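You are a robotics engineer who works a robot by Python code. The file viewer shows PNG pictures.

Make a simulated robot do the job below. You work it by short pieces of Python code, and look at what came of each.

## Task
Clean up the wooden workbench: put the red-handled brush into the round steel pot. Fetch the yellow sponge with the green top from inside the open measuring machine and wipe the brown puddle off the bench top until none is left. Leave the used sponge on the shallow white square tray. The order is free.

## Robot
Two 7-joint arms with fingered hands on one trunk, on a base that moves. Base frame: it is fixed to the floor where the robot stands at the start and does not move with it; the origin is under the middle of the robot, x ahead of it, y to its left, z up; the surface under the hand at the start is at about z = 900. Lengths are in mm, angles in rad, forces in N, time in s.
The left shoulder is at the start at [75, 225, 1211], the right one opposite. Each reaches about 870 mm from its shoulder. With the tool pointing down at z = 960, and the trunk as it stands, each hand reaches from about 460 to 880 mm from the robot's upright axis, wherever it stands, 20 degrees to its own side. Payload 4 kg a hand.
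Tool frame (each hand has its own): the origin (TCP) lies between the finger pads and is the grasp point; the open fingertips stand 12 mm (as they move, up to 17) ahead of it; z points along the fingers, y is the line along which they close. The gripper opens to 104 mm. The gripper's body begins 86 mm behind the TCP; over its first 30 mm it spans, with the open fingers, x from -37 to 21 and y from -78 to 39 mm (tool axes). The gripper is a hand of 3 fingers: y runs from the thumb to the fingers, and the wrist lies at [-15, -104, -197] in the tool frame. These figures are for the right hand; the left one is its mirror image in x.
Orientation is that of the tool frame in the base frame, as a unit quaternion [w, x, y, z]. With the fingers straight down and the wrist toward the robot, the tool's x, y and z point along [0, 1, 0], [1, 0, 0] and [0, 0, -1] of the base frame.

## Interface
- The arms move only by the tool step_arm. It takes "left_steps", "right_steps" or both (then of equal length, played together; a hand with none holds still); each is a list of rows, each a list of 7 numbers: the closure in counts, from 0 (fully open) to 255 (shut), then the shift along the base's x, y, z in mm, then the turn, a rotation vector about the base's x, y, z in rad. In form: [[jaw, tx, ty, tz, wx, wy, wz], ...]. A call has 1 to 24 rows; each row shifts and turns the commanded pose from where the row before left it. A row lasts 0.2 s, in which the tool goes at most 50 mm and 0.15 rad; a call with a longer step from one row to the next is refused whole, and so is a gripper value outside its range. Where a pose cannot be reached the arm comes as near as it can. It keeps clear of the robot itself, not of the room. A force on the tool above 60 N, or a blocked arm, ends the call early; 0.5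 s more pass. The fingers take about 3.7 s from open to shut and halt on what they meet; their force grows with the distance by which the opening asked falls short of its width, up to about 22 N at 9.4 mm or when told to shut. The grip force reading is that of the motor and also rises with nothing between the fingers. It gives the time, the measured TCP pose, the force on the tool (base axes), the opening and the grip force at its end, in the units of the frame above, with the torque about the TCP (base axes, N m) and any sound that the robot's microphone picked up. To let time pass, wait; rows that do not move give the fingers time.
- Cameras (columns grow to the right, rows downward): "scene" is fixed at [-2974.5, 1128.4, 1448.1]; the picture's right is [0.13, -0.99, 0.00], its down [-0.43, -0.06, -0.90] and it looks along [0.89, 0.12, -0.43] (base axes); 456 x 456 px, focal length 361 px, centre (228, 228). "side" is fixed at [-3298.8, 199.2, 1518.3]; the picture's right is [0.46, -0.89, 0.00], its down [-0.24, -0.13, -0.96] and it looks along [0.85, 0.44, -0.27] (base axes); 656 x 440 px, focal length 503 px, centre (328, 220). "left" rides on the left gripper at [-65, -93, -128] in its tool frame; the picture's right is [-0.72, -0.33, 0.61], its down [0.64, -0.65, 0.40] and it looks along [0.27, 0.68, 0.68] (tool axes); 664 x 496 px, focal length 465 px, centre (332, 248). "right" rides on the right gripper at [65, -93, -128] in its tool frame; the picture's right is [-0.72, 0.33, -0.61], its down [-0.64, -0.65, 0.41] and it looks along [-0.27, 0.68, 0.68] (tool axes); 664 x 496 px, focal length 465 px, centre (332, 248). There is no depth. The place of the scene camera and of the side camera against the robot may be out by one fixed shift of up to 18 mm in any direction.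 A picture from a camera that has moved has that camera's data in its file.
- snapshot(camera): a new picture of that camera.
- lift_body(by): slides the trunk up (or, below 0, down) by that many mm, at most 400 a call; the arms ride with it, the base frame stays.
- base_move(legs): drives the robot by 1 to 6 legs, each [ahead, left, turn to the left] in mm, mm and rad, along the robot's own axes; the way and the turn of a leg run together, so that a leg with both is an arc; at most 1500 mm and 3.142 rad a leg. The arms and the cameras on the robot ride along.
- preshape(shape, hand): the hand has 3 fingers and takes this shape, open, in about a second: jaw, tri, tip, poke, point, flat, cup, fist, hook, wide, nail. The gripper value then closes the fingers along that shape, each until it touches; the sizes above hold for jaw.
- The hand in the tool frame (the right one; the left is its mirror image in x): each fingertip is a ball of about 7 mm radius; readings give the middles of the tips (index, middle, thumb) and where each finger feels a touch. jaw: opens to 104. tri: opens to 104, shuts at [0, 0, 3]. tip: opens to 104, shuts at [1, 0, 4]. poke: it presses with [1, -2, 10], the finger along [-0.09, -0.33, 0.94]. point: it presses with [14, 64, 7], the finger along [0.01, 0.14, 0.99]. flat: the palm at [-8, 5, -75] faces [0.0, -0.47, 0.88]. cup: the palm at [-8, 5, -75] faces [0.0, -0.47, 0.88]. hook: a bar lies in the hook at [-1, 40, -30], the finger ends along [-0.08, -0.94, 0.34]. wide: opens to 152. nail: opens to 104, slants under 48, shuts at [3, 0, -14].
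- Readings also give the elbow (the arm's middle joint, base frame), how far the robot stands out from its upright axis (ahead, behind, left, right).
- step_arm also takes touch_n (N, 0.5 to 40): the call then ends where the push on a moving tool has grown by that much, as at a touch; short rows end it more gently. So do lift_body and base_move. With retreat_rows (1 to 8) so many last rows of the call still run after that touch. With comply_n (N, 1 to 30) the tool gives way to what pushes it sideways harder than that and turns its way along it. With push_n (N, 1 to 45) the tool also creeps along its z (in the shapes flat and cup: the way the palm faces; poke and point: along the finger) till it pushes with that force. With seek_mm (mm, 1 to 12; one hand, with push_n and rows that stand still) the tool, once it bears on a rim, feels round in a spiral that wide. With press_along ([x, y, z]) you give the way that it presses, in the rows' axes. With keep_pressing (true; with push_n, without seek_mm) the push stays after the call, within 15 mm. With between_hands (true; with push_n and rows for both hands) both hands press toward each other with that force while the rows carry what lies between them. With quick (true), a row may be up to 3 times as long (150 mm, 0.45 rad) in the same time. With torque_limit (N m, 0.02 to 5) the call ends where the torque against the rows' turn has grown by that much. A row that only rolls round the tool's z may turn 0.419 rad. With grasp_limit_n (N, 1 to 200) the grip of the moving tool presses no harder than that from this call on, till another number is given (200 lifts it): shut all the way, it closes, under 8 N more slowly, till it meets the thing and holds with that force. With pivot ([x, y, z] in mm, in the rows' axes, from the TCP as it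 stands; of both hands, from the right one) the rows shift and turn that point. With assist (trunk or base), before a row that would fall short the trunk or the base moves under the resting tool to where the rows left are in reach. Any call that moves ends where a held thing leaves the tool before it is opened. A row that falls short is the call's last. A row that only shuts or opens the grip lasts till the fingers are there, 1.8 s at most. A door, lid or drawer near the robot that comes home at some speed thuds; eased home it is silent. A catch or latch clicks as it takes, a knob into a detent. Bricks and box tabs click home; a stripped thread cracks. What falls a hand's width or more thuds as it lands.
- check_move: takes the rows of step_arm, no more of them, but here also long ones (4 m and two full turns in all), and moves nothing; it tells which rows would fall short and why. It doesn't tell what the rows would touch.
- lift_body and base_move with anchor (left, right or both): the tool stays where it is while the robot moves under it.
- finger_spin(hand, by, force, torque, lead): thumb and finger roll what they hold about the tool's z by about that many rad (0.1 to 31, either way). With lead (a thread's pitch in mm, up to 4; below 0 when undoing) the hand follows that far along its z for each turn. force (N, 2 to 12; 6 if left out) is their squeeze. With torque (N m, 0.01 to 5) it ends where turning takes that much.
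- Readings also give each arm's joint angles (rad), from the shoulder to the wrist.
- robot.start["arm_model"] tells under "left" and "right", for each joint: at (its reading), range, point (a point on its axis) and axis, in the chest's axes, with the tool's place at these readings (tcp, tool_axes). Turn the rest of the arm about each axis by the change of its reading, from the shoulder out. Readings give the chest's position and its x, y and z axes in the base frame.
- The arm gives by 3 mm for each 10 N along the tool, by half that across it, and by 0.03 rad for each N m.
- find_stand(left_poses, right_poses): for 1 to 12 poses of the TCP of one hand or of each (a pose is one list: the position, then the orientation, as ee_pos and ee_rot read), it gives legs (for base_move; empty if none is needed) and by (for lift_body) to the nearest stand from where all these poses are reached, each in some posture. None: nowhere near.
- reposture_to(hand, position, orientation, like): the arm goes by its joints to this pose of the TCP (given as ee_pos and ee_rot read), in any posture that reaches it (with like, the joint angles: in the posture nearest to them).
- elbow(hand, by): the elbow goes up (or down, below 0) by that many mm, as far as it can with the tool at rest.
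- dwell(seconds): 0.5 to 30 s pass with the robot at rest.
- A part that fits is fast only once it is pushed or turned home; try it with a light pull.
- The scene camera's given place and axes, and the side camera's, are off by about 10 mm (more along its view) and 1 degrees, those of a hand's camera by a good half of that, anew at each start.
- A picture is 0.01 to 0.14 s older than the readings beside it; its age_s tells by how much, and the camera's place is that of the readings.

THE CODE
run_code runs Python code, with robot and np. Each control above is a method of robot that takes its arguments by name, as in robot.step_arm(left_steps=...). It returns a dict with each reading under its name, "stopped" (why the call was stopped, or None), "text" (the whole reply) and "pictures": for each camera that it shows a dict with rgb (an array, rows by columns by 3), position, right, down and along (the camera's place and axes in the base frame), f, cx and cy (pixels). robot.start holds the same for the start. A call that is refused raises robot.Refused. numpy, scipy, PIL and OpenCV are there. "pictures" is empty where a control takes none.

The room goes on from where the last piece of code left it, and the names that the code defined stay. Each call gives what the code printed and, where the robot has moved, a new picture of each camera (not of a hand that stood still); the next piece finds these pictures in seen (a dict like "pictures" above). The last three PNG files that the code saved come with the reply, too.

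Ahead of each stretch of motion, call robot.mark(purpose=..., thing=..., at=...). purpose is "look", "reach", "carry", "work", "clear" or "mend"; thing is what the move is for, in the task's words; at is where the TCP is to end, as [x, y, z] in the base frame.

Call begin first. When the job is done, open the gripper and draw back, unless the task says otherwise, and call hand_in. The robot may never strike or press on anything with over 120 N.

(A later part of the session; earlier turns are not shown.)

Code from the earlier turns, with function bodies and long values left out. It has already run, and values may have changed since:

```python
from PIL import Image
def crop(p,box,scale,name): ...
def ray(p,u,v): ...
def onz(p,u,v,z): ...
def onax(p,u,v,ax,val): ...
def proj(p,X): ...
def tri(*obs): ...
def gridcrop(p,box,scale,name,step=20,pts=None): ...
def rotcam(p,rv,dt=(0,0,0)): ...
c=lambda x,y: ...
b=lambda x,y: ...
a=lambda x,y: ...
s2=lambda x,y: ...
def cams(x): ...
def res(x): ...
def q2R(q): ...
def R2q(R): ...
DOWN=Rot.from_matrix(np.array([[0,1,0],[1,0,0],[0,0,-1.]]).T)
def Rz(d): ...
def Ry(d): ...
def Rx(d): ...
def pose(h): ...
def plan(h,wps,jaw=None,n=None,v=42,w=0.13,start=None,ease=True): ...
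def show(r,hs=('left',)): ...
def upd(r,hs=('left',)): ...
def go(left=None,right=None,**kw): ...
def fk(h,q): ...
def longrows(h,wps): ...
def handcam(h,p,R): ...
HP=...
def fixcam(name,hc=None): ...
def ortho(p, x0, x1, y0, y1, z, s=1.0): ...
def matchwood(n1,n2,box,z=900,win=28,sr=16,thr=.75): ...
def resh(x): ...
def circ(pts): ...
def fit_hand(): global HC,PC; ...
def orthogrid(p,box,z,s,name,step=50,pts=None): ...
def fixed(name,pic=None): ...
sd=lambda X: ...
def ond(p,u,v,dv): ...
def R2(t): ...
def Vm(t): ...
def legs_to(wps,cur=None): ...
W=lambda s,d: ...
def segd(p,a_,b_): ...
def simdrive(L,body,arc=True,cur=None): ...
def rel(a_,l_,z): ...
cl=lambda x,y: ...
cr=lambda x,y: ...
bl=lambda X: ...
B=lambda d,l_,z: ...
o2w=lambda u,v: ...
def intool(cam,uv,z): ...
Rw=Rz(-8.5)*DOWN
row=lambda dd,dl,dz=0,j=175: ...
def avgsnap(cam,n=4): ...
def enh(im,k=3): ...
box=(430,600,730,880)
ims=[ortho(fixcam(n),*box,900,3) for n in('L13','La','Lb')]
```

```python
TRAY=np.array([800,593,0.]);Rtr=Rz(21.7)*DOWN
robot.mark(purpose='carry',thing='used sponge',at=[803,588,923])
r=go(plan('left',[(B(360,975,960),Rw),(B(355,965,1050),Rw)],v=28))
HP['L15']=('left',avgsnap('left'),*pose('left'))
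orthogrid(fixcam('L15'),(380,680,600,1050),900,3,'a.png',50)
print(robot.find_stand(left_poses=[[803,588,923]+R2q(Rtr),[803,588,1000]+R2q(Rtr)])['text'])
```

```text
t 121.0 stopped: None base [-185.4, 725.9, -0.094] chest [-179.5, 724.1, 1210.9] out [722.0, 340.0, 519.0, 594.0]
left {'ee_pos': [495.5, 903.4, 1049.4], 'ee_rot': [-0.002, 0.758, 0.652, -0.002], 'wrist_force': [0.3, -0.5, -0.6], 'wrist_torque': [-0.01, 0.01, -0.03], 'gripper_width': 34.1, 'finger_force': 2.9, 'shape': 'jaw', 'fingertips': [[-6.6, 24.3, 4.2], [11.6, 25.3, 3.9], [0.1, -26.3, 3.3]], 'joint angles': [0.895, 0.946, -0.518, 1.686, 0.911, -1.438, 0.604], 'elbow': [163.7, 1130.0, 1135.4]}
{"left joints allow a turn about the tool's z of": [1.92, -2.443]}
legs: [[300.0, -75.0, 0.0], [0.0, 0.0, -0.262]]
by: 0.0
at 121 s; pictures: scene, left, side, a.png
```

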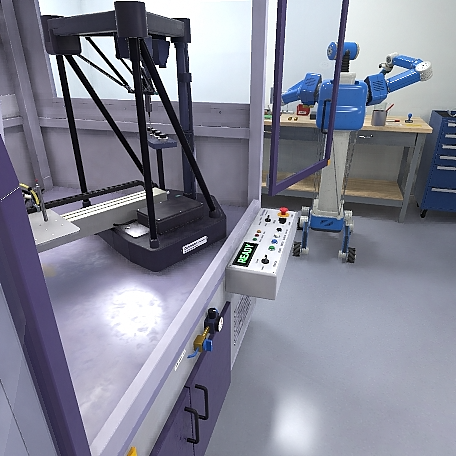

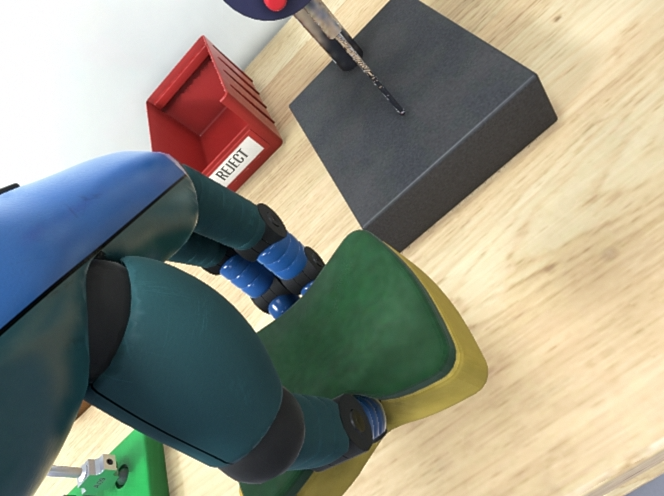

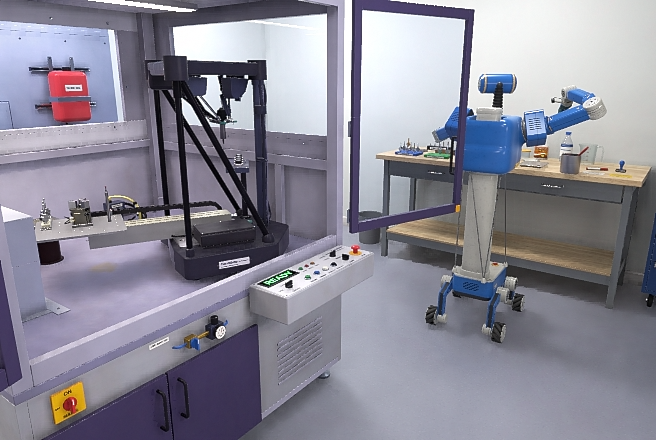

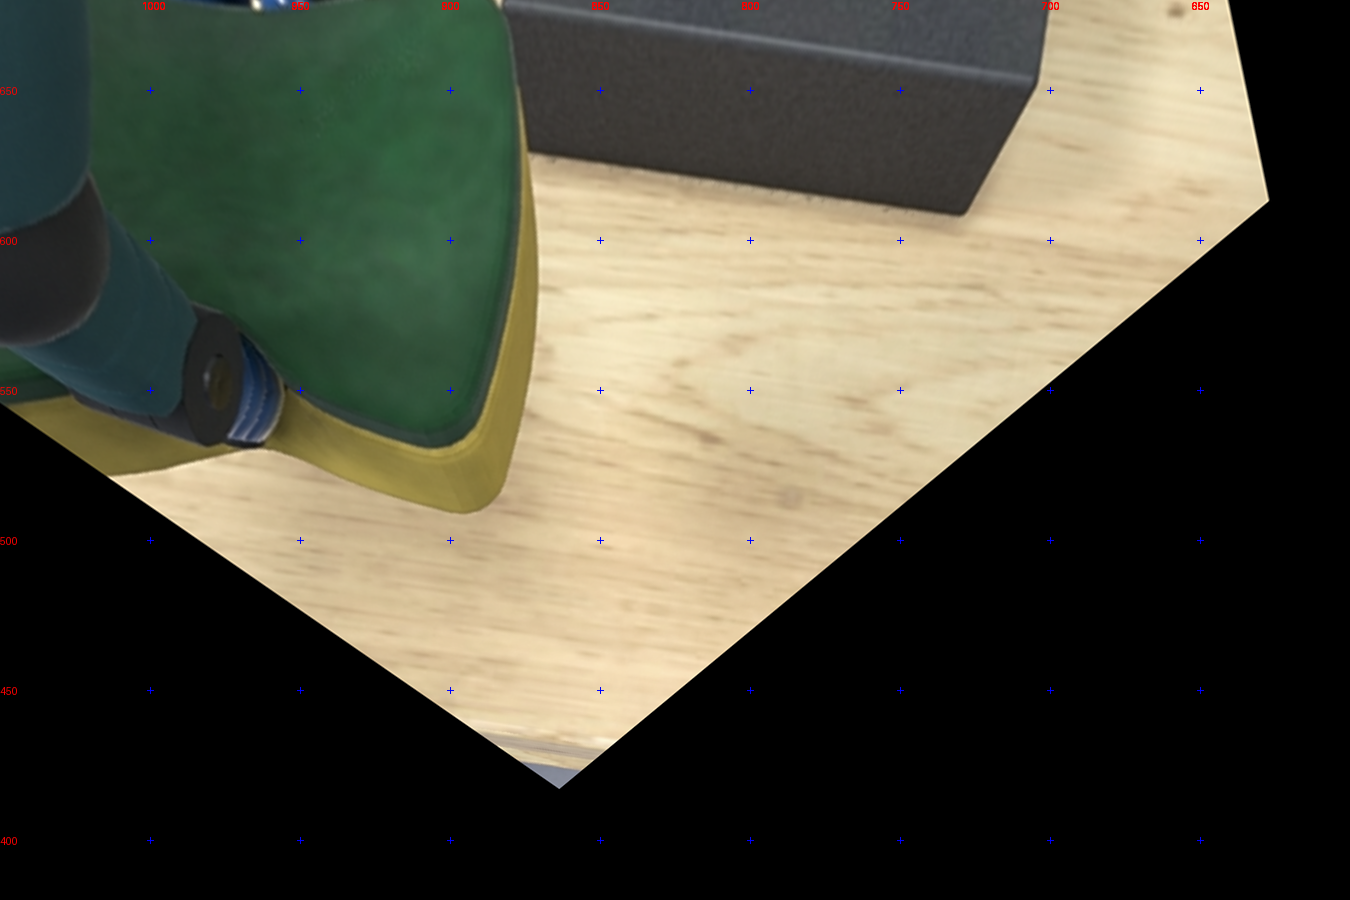

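```python
L=legs_to([(*B(-225,565,0)[:2],-18),(*B(-75,560,0)[:2],-18)]);print(np.round(L,2))
r=upd(robot.base_move(legs=L))
HP['L16']=('left',avgsnap('left'),*pose('left'))
orthogrid(fixcam('L16'),(680,960,460,760),914,4,'a.png',20)
ims=[ortho(fixcam(n),484,544,757,817,900,7) for n in('L11','L12','L15')]
Image.fromarray(np.hstack(ims)).save('b.png')
```

```text
[[  72.7 -121.9   -0.2]
 [ 148.8   19.8    0. ]]
t 124.0 stopped: None base [4.3, 563.1, -0.318] chest [8.4, 564.0, 1211.1] out [722.0, 335.0, 519.0, 594.0]
left {'ee_pos': [709.4, 589.7, 1049.4], 'ee_rot': [-0.001, 0.826, 0.564, 0.002], 'wrist_force': [-0.3, 0.0, -0.8], 'wrist_torque': [0.0, 0.02, 0.01], 'gripper_width': 35.4, 'finger_force': 6.4, 'shape': 'jaw', 'fingertips': [[-5.7, 26.2, 4.0], [11.3, 27.3, 4.1], [-0.6, -26.9, 4.5]], 'joint angles': [0.895, 0.946, -0.52, 1.688, 0.904, -1.438, 0.606], 'elbow': [438.4, 885.6, 1130.1]}
at 124 s; pictures: scene, right, left, side, a.png, b.png
```

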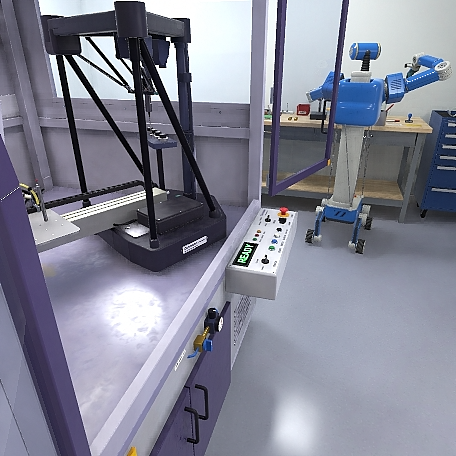

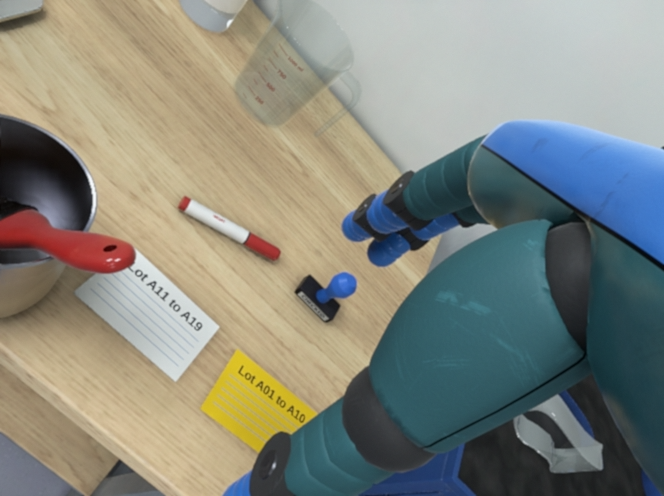

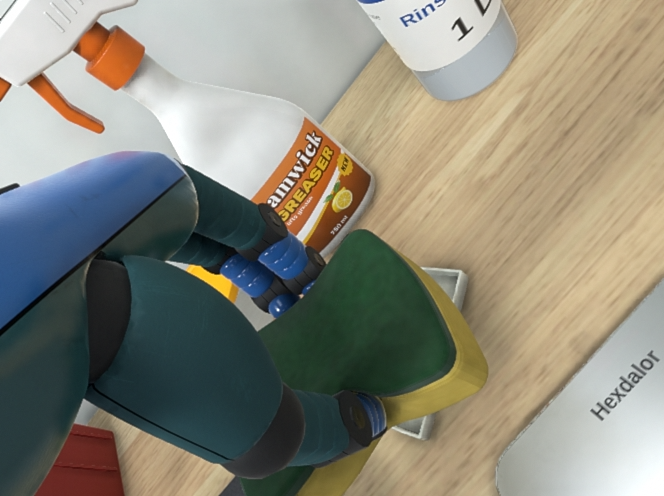

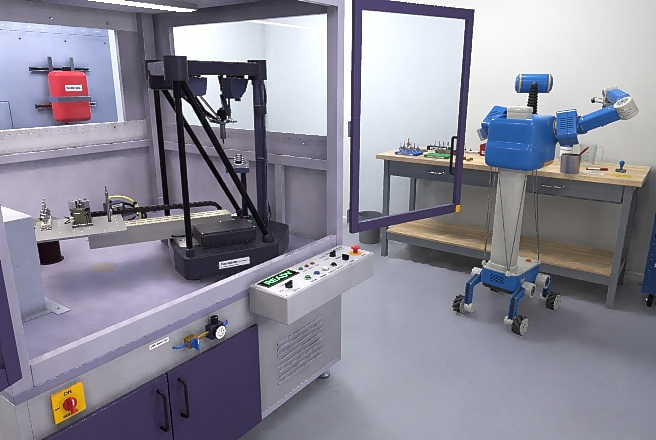

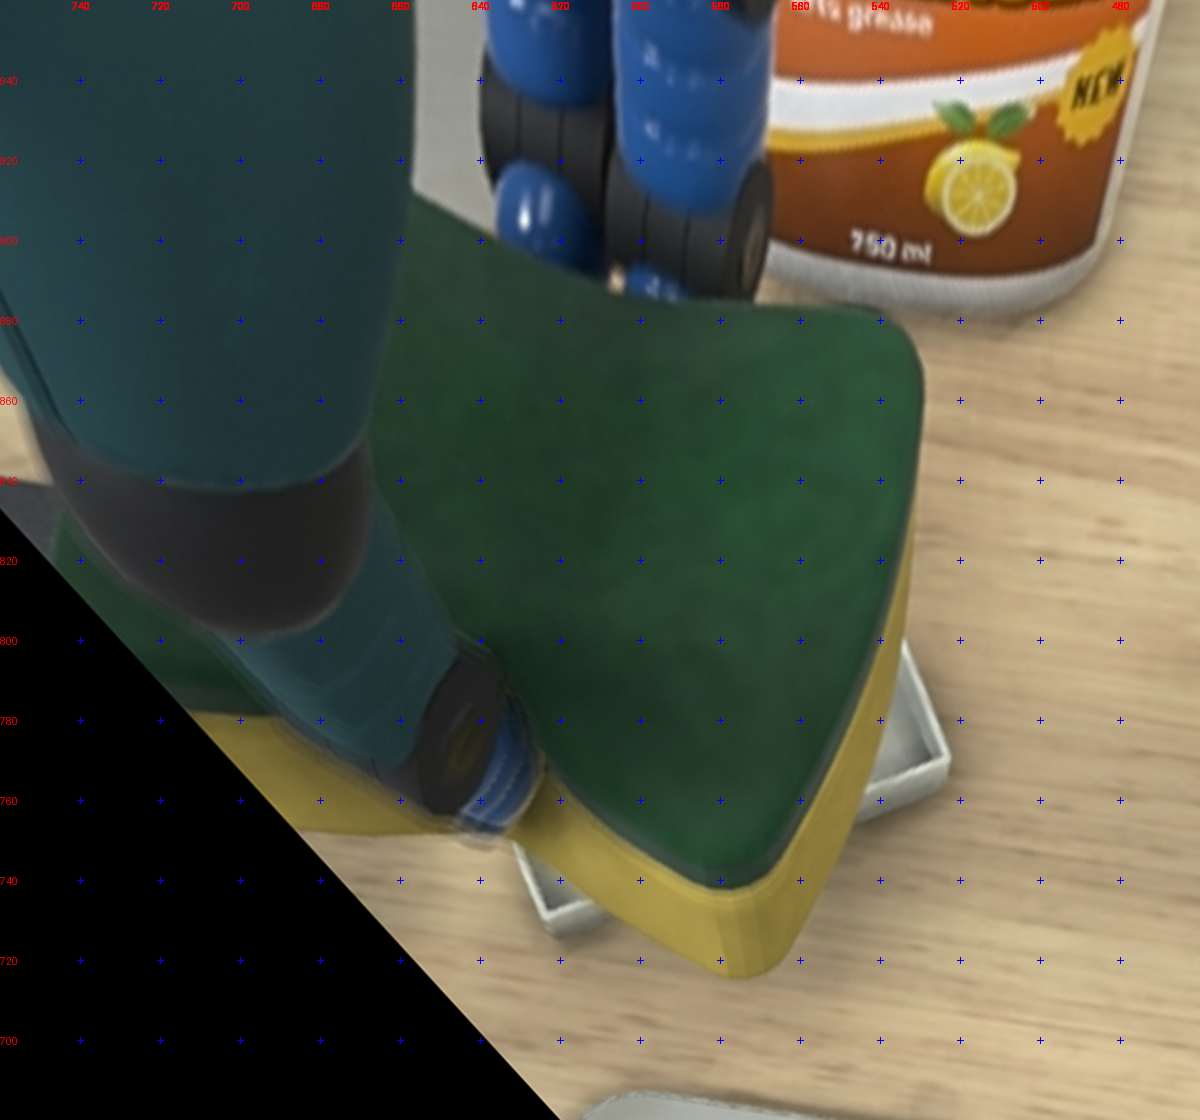

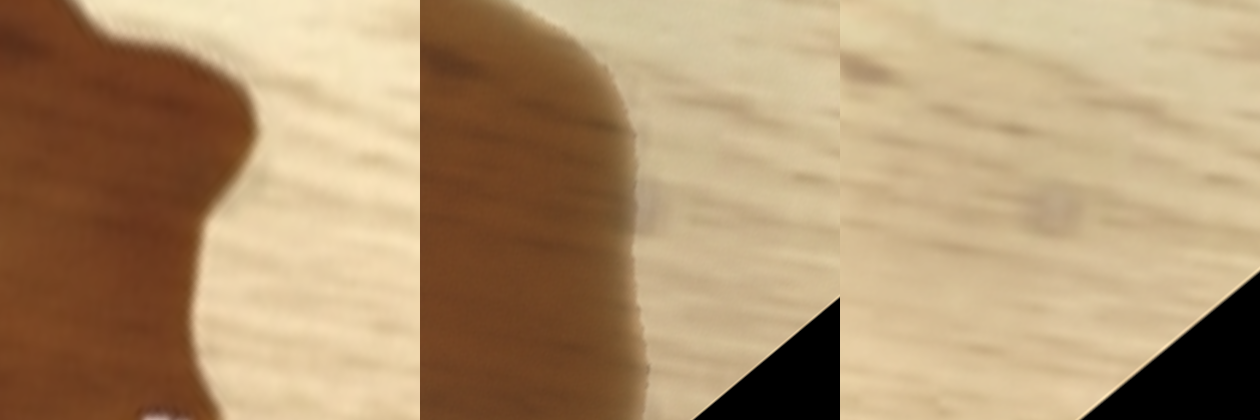

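```python
Rtr=Rz(22)*DOWN
l=plan('left',[((775,587,1000),Rz(12)*DOWN),((801,586,946),Rtr)],v=22,w=.1)
print(robot.check_move(left_steps=l+[[175,0,0,-25,0,0,0]])['text'])
robot.mark(purpose='carry',thing='used sponge',at=[801,586,924])
r=go(l)
HP['L17']=('left',robot.snapshot(camera='left')['pictures']['left'],*pose('left'))
gridcrop(fixcam('L17'),(200,180,600,496),3,'a.png',20)
```

```text
every row is in reach
left fingertips at the last pose, as now bent (base frame): [[826.0, 588.0, 916.0], [821.0, 606.0, 916.0], [779.0, 577.0, 918.0]]
t 127.0 stopped: None base [4.3, 563.1, -0.318] chest [8.5, 563.7, 1210.1] out [797.0, 335.0, 422.0, 595.0]
left {'ee_pos': [800.4, 584.6, 946.0], 'ee_rot': [-0.002, 0.56, 0.829, 0.0], 'wrist_force': [0.6, 0.3, 0.4], 'wrist_torque': [0.0, 0.04, -0.01], 'gripper_width': 34.9, 'finger_force': 4.0, 'shape': 'jaw', 'fingertips': [[-6.7, 25.7, 3.7], [11.5, 26.0, 4.7], [-0.3, -26.9, 3.7]], 'joint angles': [1.021, 0.618, -0.681, 1.124, 0.443, -1.482, 1.176], 'elbow': [460.2, 775.3, 1108.1]}
{"left joints allow a turn about the tool's z of": [1.745, -0.698]}
at 127 s; pictures: scene, left, side, a.png
```

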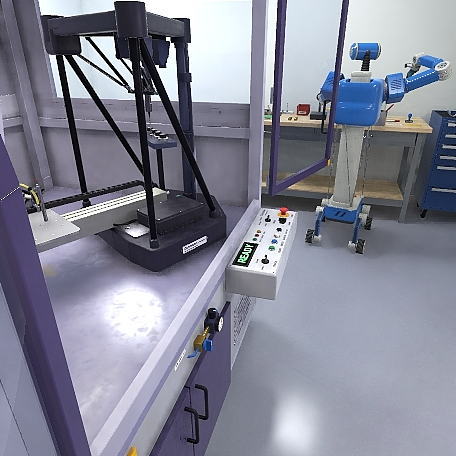

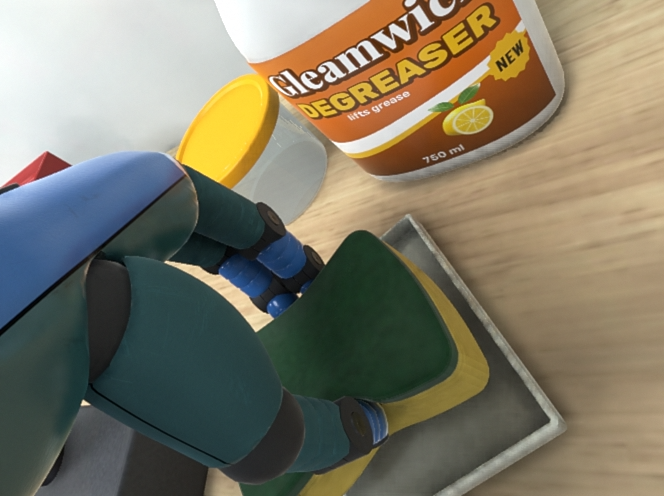

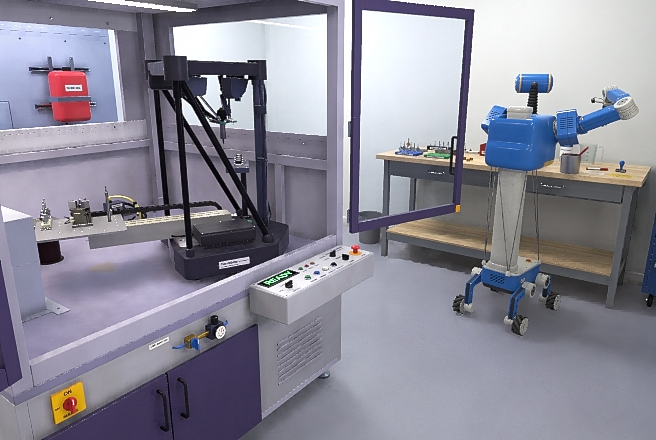

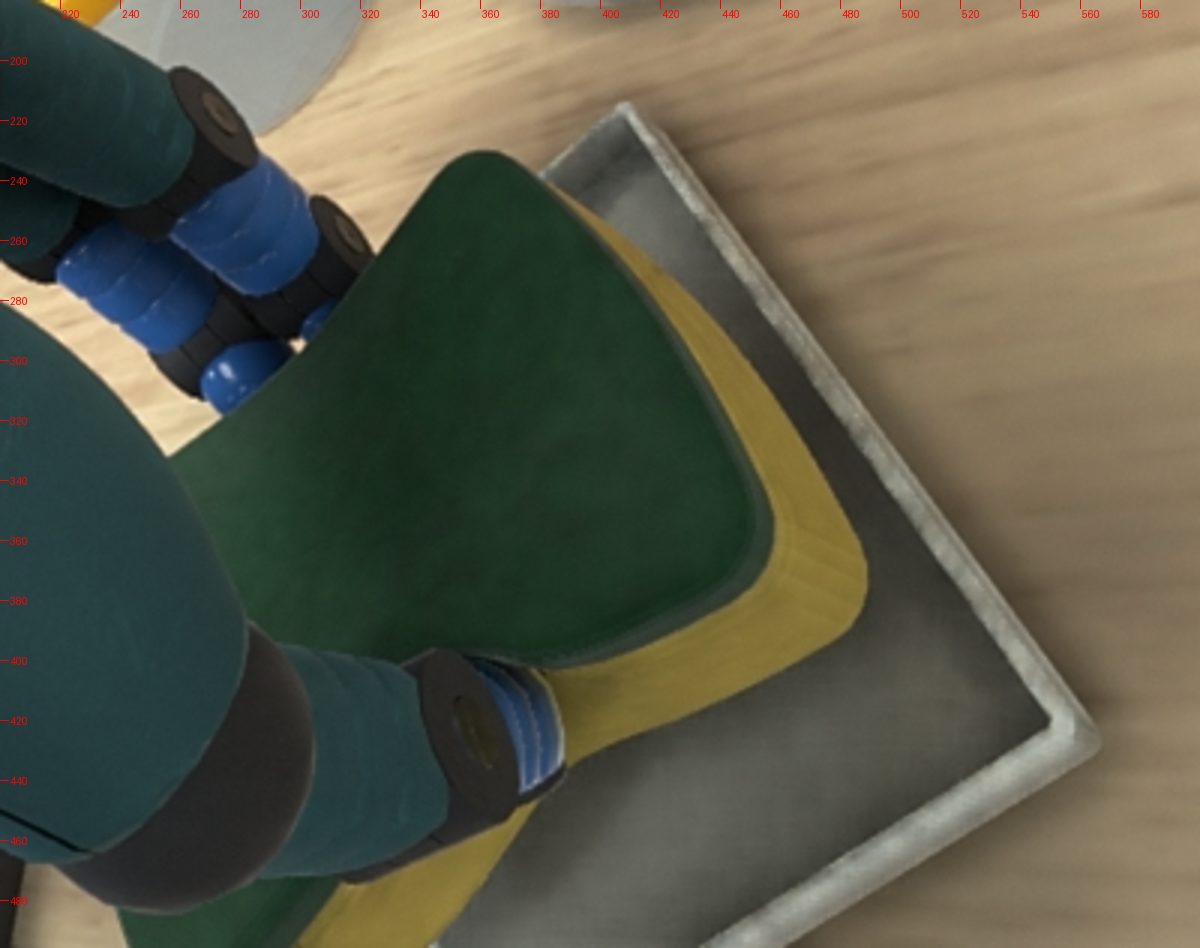

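```python
h,p_,pos,R=HP['L17'];cam=fixcam('L17');f3=lambda x,y:(200+x/3,180+y/3)
print('cam in tool',R.inv().apply(cam['position']-pos))
for z in (30,33): print('rim inner',[intool(cam,f3(*uv),z) for uv in [(625,113),(1052,720),(700,945)]])
print('sponge bottom',[intool(cam,f3(*uv),20) for uv in [(600,218),(720,330),(810,460),(866,560),(850,630)]])
print('sponge top',[intool(cam,f3(*uv),-8) for uv in [(445,170),(520,160),(660,315),(757,510),(730,575),(120,915),(130,945)]])
print(tri((cam,*f3(1052,720)),(fixcam('L16'),*proj(fixcam('L16'),[771.3,524.5,914]))))
```

```text
cam in tool [ -71.6  -93.6 -132.9]
rim inner [array([-47.9,  53.9,  30. ]), array([-47.1, -50.4,  30. ]), array([  0.3, -50.3,  30. ])]
rim inner [array([-47.4,  56.6,  33. ]), array([-46.7, -49.6,  33. ]), array([  1.6, -49.5,  33. ])]
sponge bottom [array([-37.7,  32.7,  20. ]), array([-43. ,   5.7,  20. ]), array([-43.2, -16. ,  20. ]), array([-42.1, -29.5,  20. ]), array([-36.3, -34.8,  20. ])]
sponge top [array([-30.1,  32.5,  -8. ]), array([-39.4,  25. ,  -8. ]), array([-43.7,  -6.3,  -8. ]), array([-41.4, -31.1,  -8. ]), array([-35.7, -34.8,  -8. ]), array([ 49.6, -24.6,  -8. ]), array([ 48.9, -28.4,  -8. ])]
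(array([772.4, 523.7, 911.6]), [0.6, 0.6])
at 127 s; pictures: none, as the robot has not moved
```

```python
dxy=Rtr.apply([0.8,2,0])
r=go([[175,float(dxy[0]),float(dxy[1]),-4,0,0,0],[175,0,0,-5,0,0,0],[175,0,0,-4,0,0,0],[175,0,0,-3,0,0,0]]+[[175,0,0,-1.5,0,0,0]]*5,touch_n=2)
```

```text
t 129.3 stopped: stopped in row 9 (left hand): the force on the tool changed by as much as was asked; the commanded pose now lies on the row's line, as far along as the tool got base [4.2, 563.1, -0.318] chest [8.3, 563.5, 1210.1] out [797.0, 335.0, 419.0, 595.0]
left {'ee_pos': [802.4, 586.9, 926.3], 'ee_rot': [-0.002, 0.56, 0.829, 0.0], 'wrist_force': [-0.9, -0.5, 1.4], 'wrist_torque': [0.01, 0.03, 0.0], 'gripper_width': 33.5, 'finger_force': 4.0, 'shape': 'jaw', 'fingertips': [[-6.7, 25.7, 3.7], [11.5, 26.0, 4.7], [-0.4, -24.8, 3.1]], 'joint angles': [1.0, 0.602, -0.688, 1.094, 0.428, -1.44, 1.182], 'elbow': [455.3, 771.8, 1100.5]}
{"left joints allow a turn about the tool's z of": [1.745, -0.698], 'stopped in row 9 (left hand)': "the force on the tool changed by as much as was asked; the commanded pose now lies on the row's line, as far along as the tool got"}
at 129 s; pictures: scene, left, side
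```

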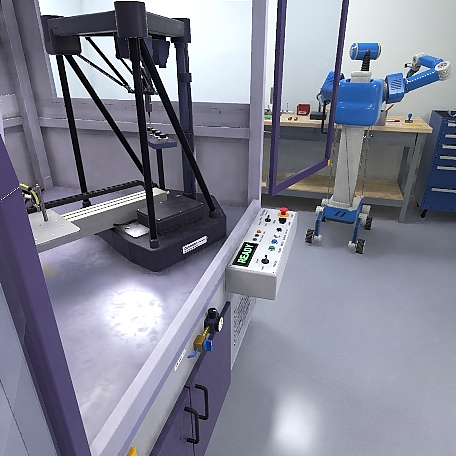

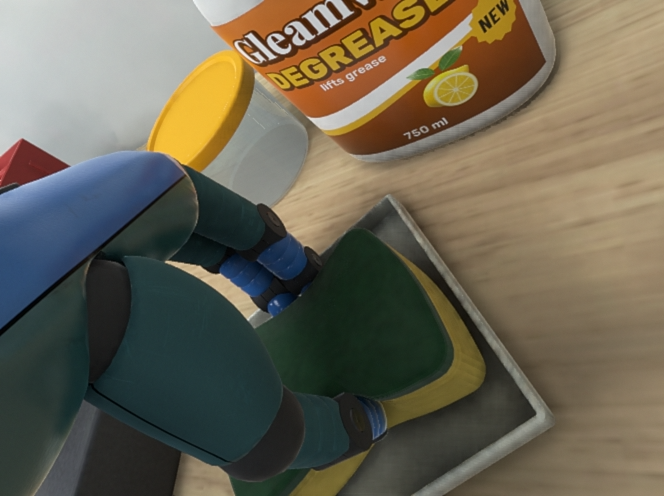

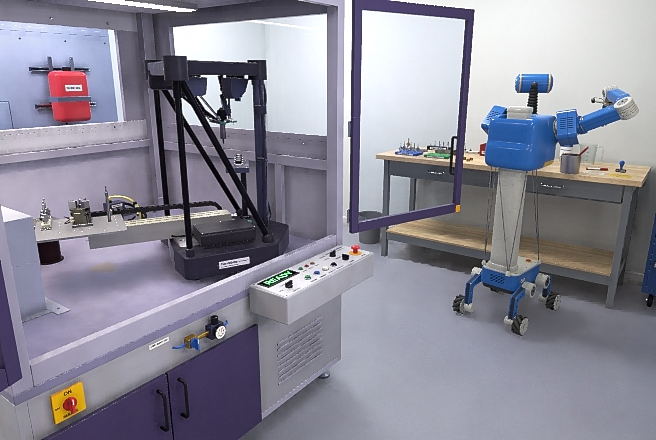

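```python
robot.mark(purpose='clear',thing='used sponge',at=[560,620,1140])
r=go([[68,0,0,0,0,0,0]]*2)
if r['left_gripper_width']>68:
    p,R=pose('left')
    l=plan('left',[(p+[-3,0,45],R),((720,590,1050),R),((560,620,1140),Rz(10)*DOWN)],v=32)
    for x in l[5:]: x[0]=0.
    r=go(l)
    HP['L18']=('left',avgsnap('left'),*pose('left'))
    orthogrid(fixcam('L18'),(600,980,400,800),914,2.5,'a.png',50)
    gridcrop(avgsnap('scene'),(260,80,440,150),7,'b.png',10)
```

```text
t 130.6 stopped: None base [4.3, 563.1, -0.318] chest [8.6, 563.5, 1210.1] out [804.0, 335.0, 419.0, 595.0]
left {'ee_pos': [802.3, 587.0, 926.2], 'ee_rot': [-0.002, 0.56, 0.829, 0.0], 'wrist_force': [-0.5, 0.8, -0.4], 'mean force': [0.16, 0.04, 0.86], 'wrist_torque': [0.0, -0.02, 0.03], 'gripper_width': 77.1, 'finger_force': 0.1, 'shape': 'jaw', 'fingertips': [[-6.6, 44.5, 3.6], [10.6, 45.8, 3.2], [-0.4, -46.5, 3.1]], 'joint angles': [1.0, 0.604, -0.688, 1.098, 0.428, -1.442, 1.182], 'elbow': [454.5, 773.7, 1102.8]}
{"left joints allow a turn about the tool's z of": [1.745, -0.698]}
t 133.5 stopped: None base [4.2, 563.1, -0.318] chest [8.9, 562.2, 1207.4] out [575.0, 335.0, 543.0, 595.0]
left {'ee_pos': [562.7, 618.9, 1136.2], 'ee_rot': [0.0, 0.643, 0.766, 0.001], 'wrist_force': [-0.6, 0.3, -0.1], 'wrist_torque': [0.0, 0.0, 0.0], 'gripper_width': 96.5, 'finger_force': 0.0, 'shape': 'jaw', 'fingertips': [[-4.9, 56.7, 2.8], [11.6, 58.7, 3.3], [-0.4, -58.6, 0.8]], 'joint angles': [1.225, 1.264, -0.766, 2.217, 1.162, -1.873, 1.562], 'elbow': [424.6, 922.8, 1250.4]}
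{"left joints allow a turn about the tool's z of": [4.189, -2.094]}
at 135 s; pictures: scene, left, side, a.png, b.png
```

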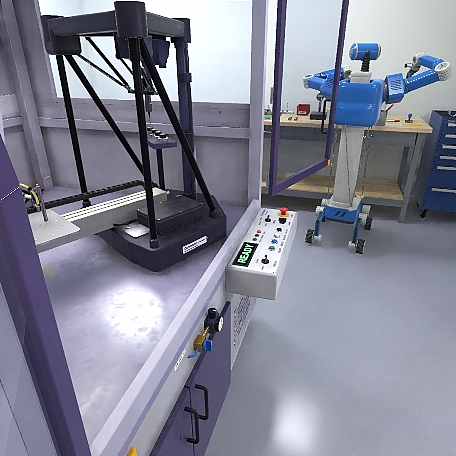

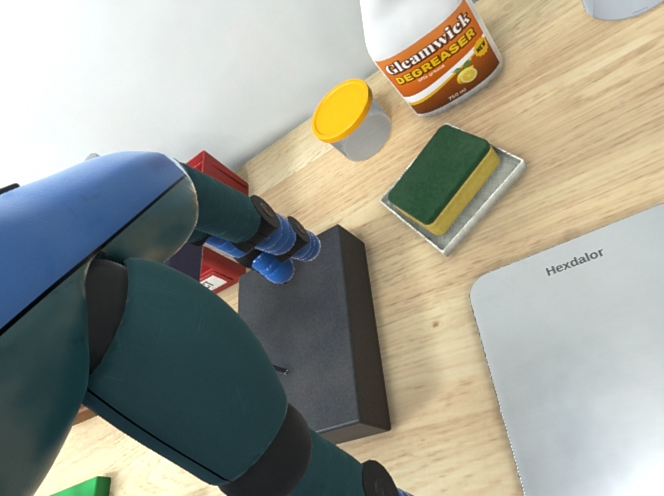

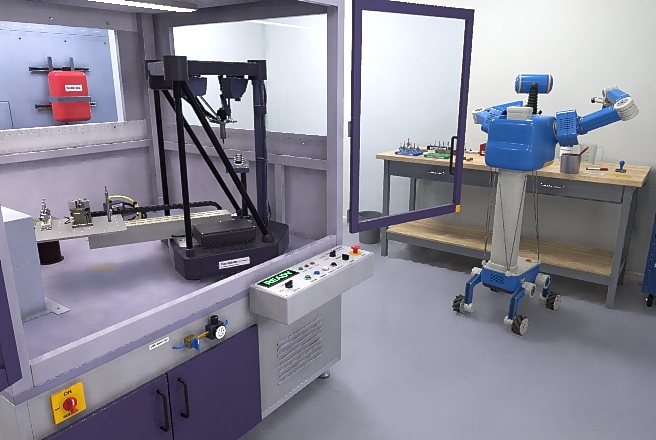

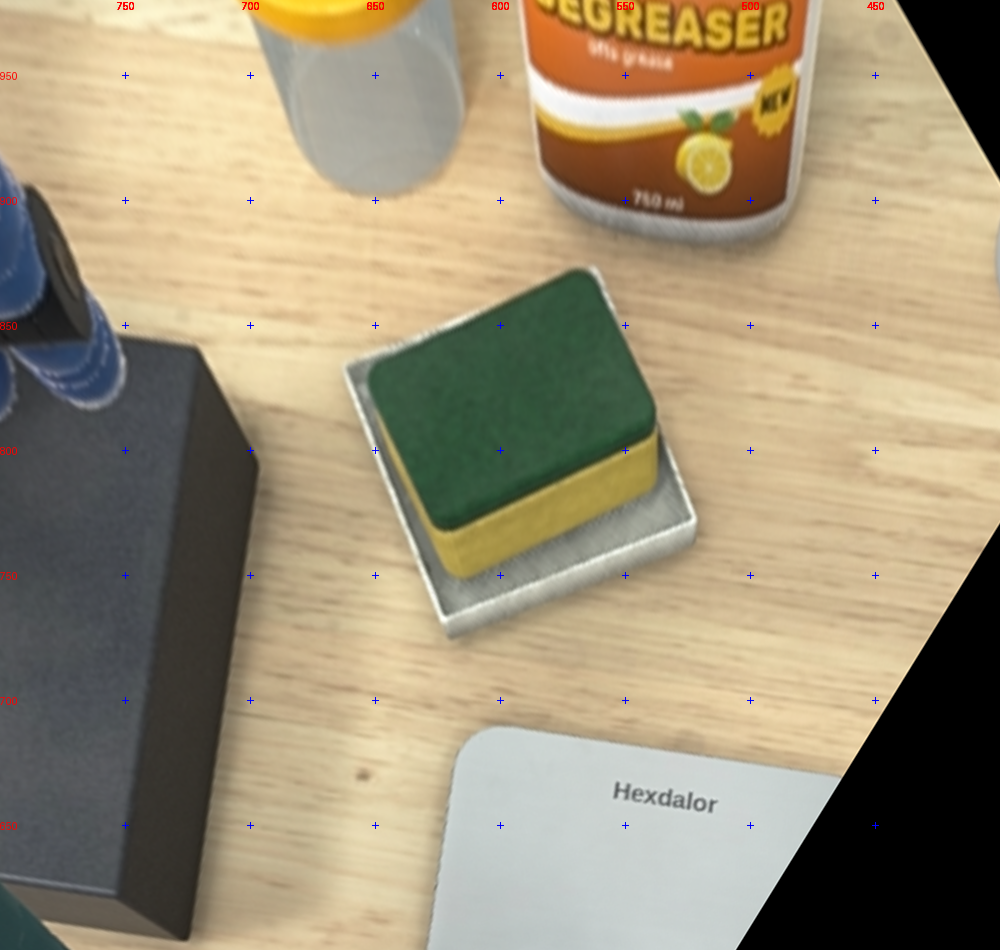

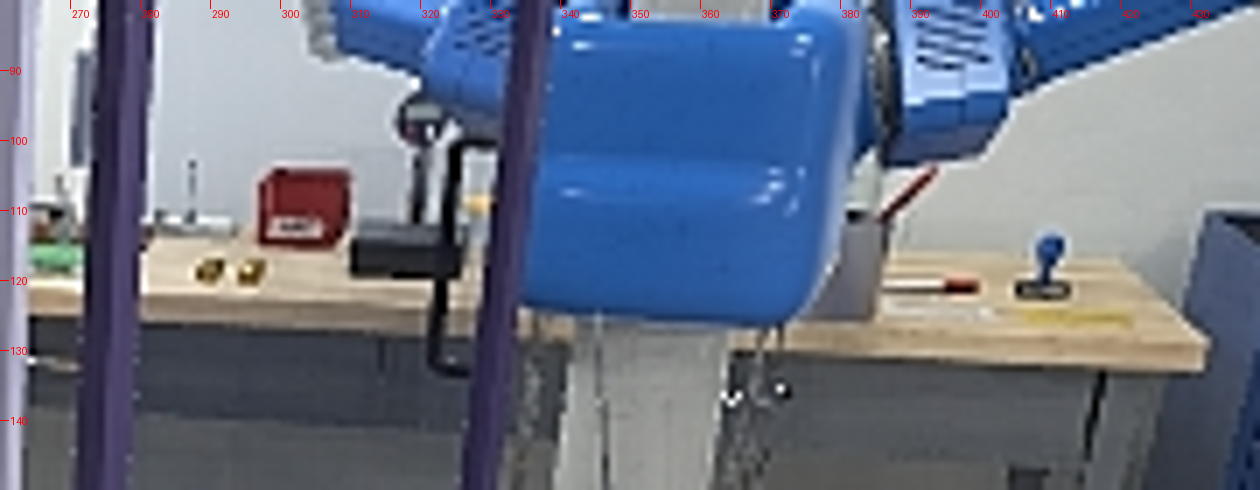

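Request:
hand_in()

```text
Handed in.
```

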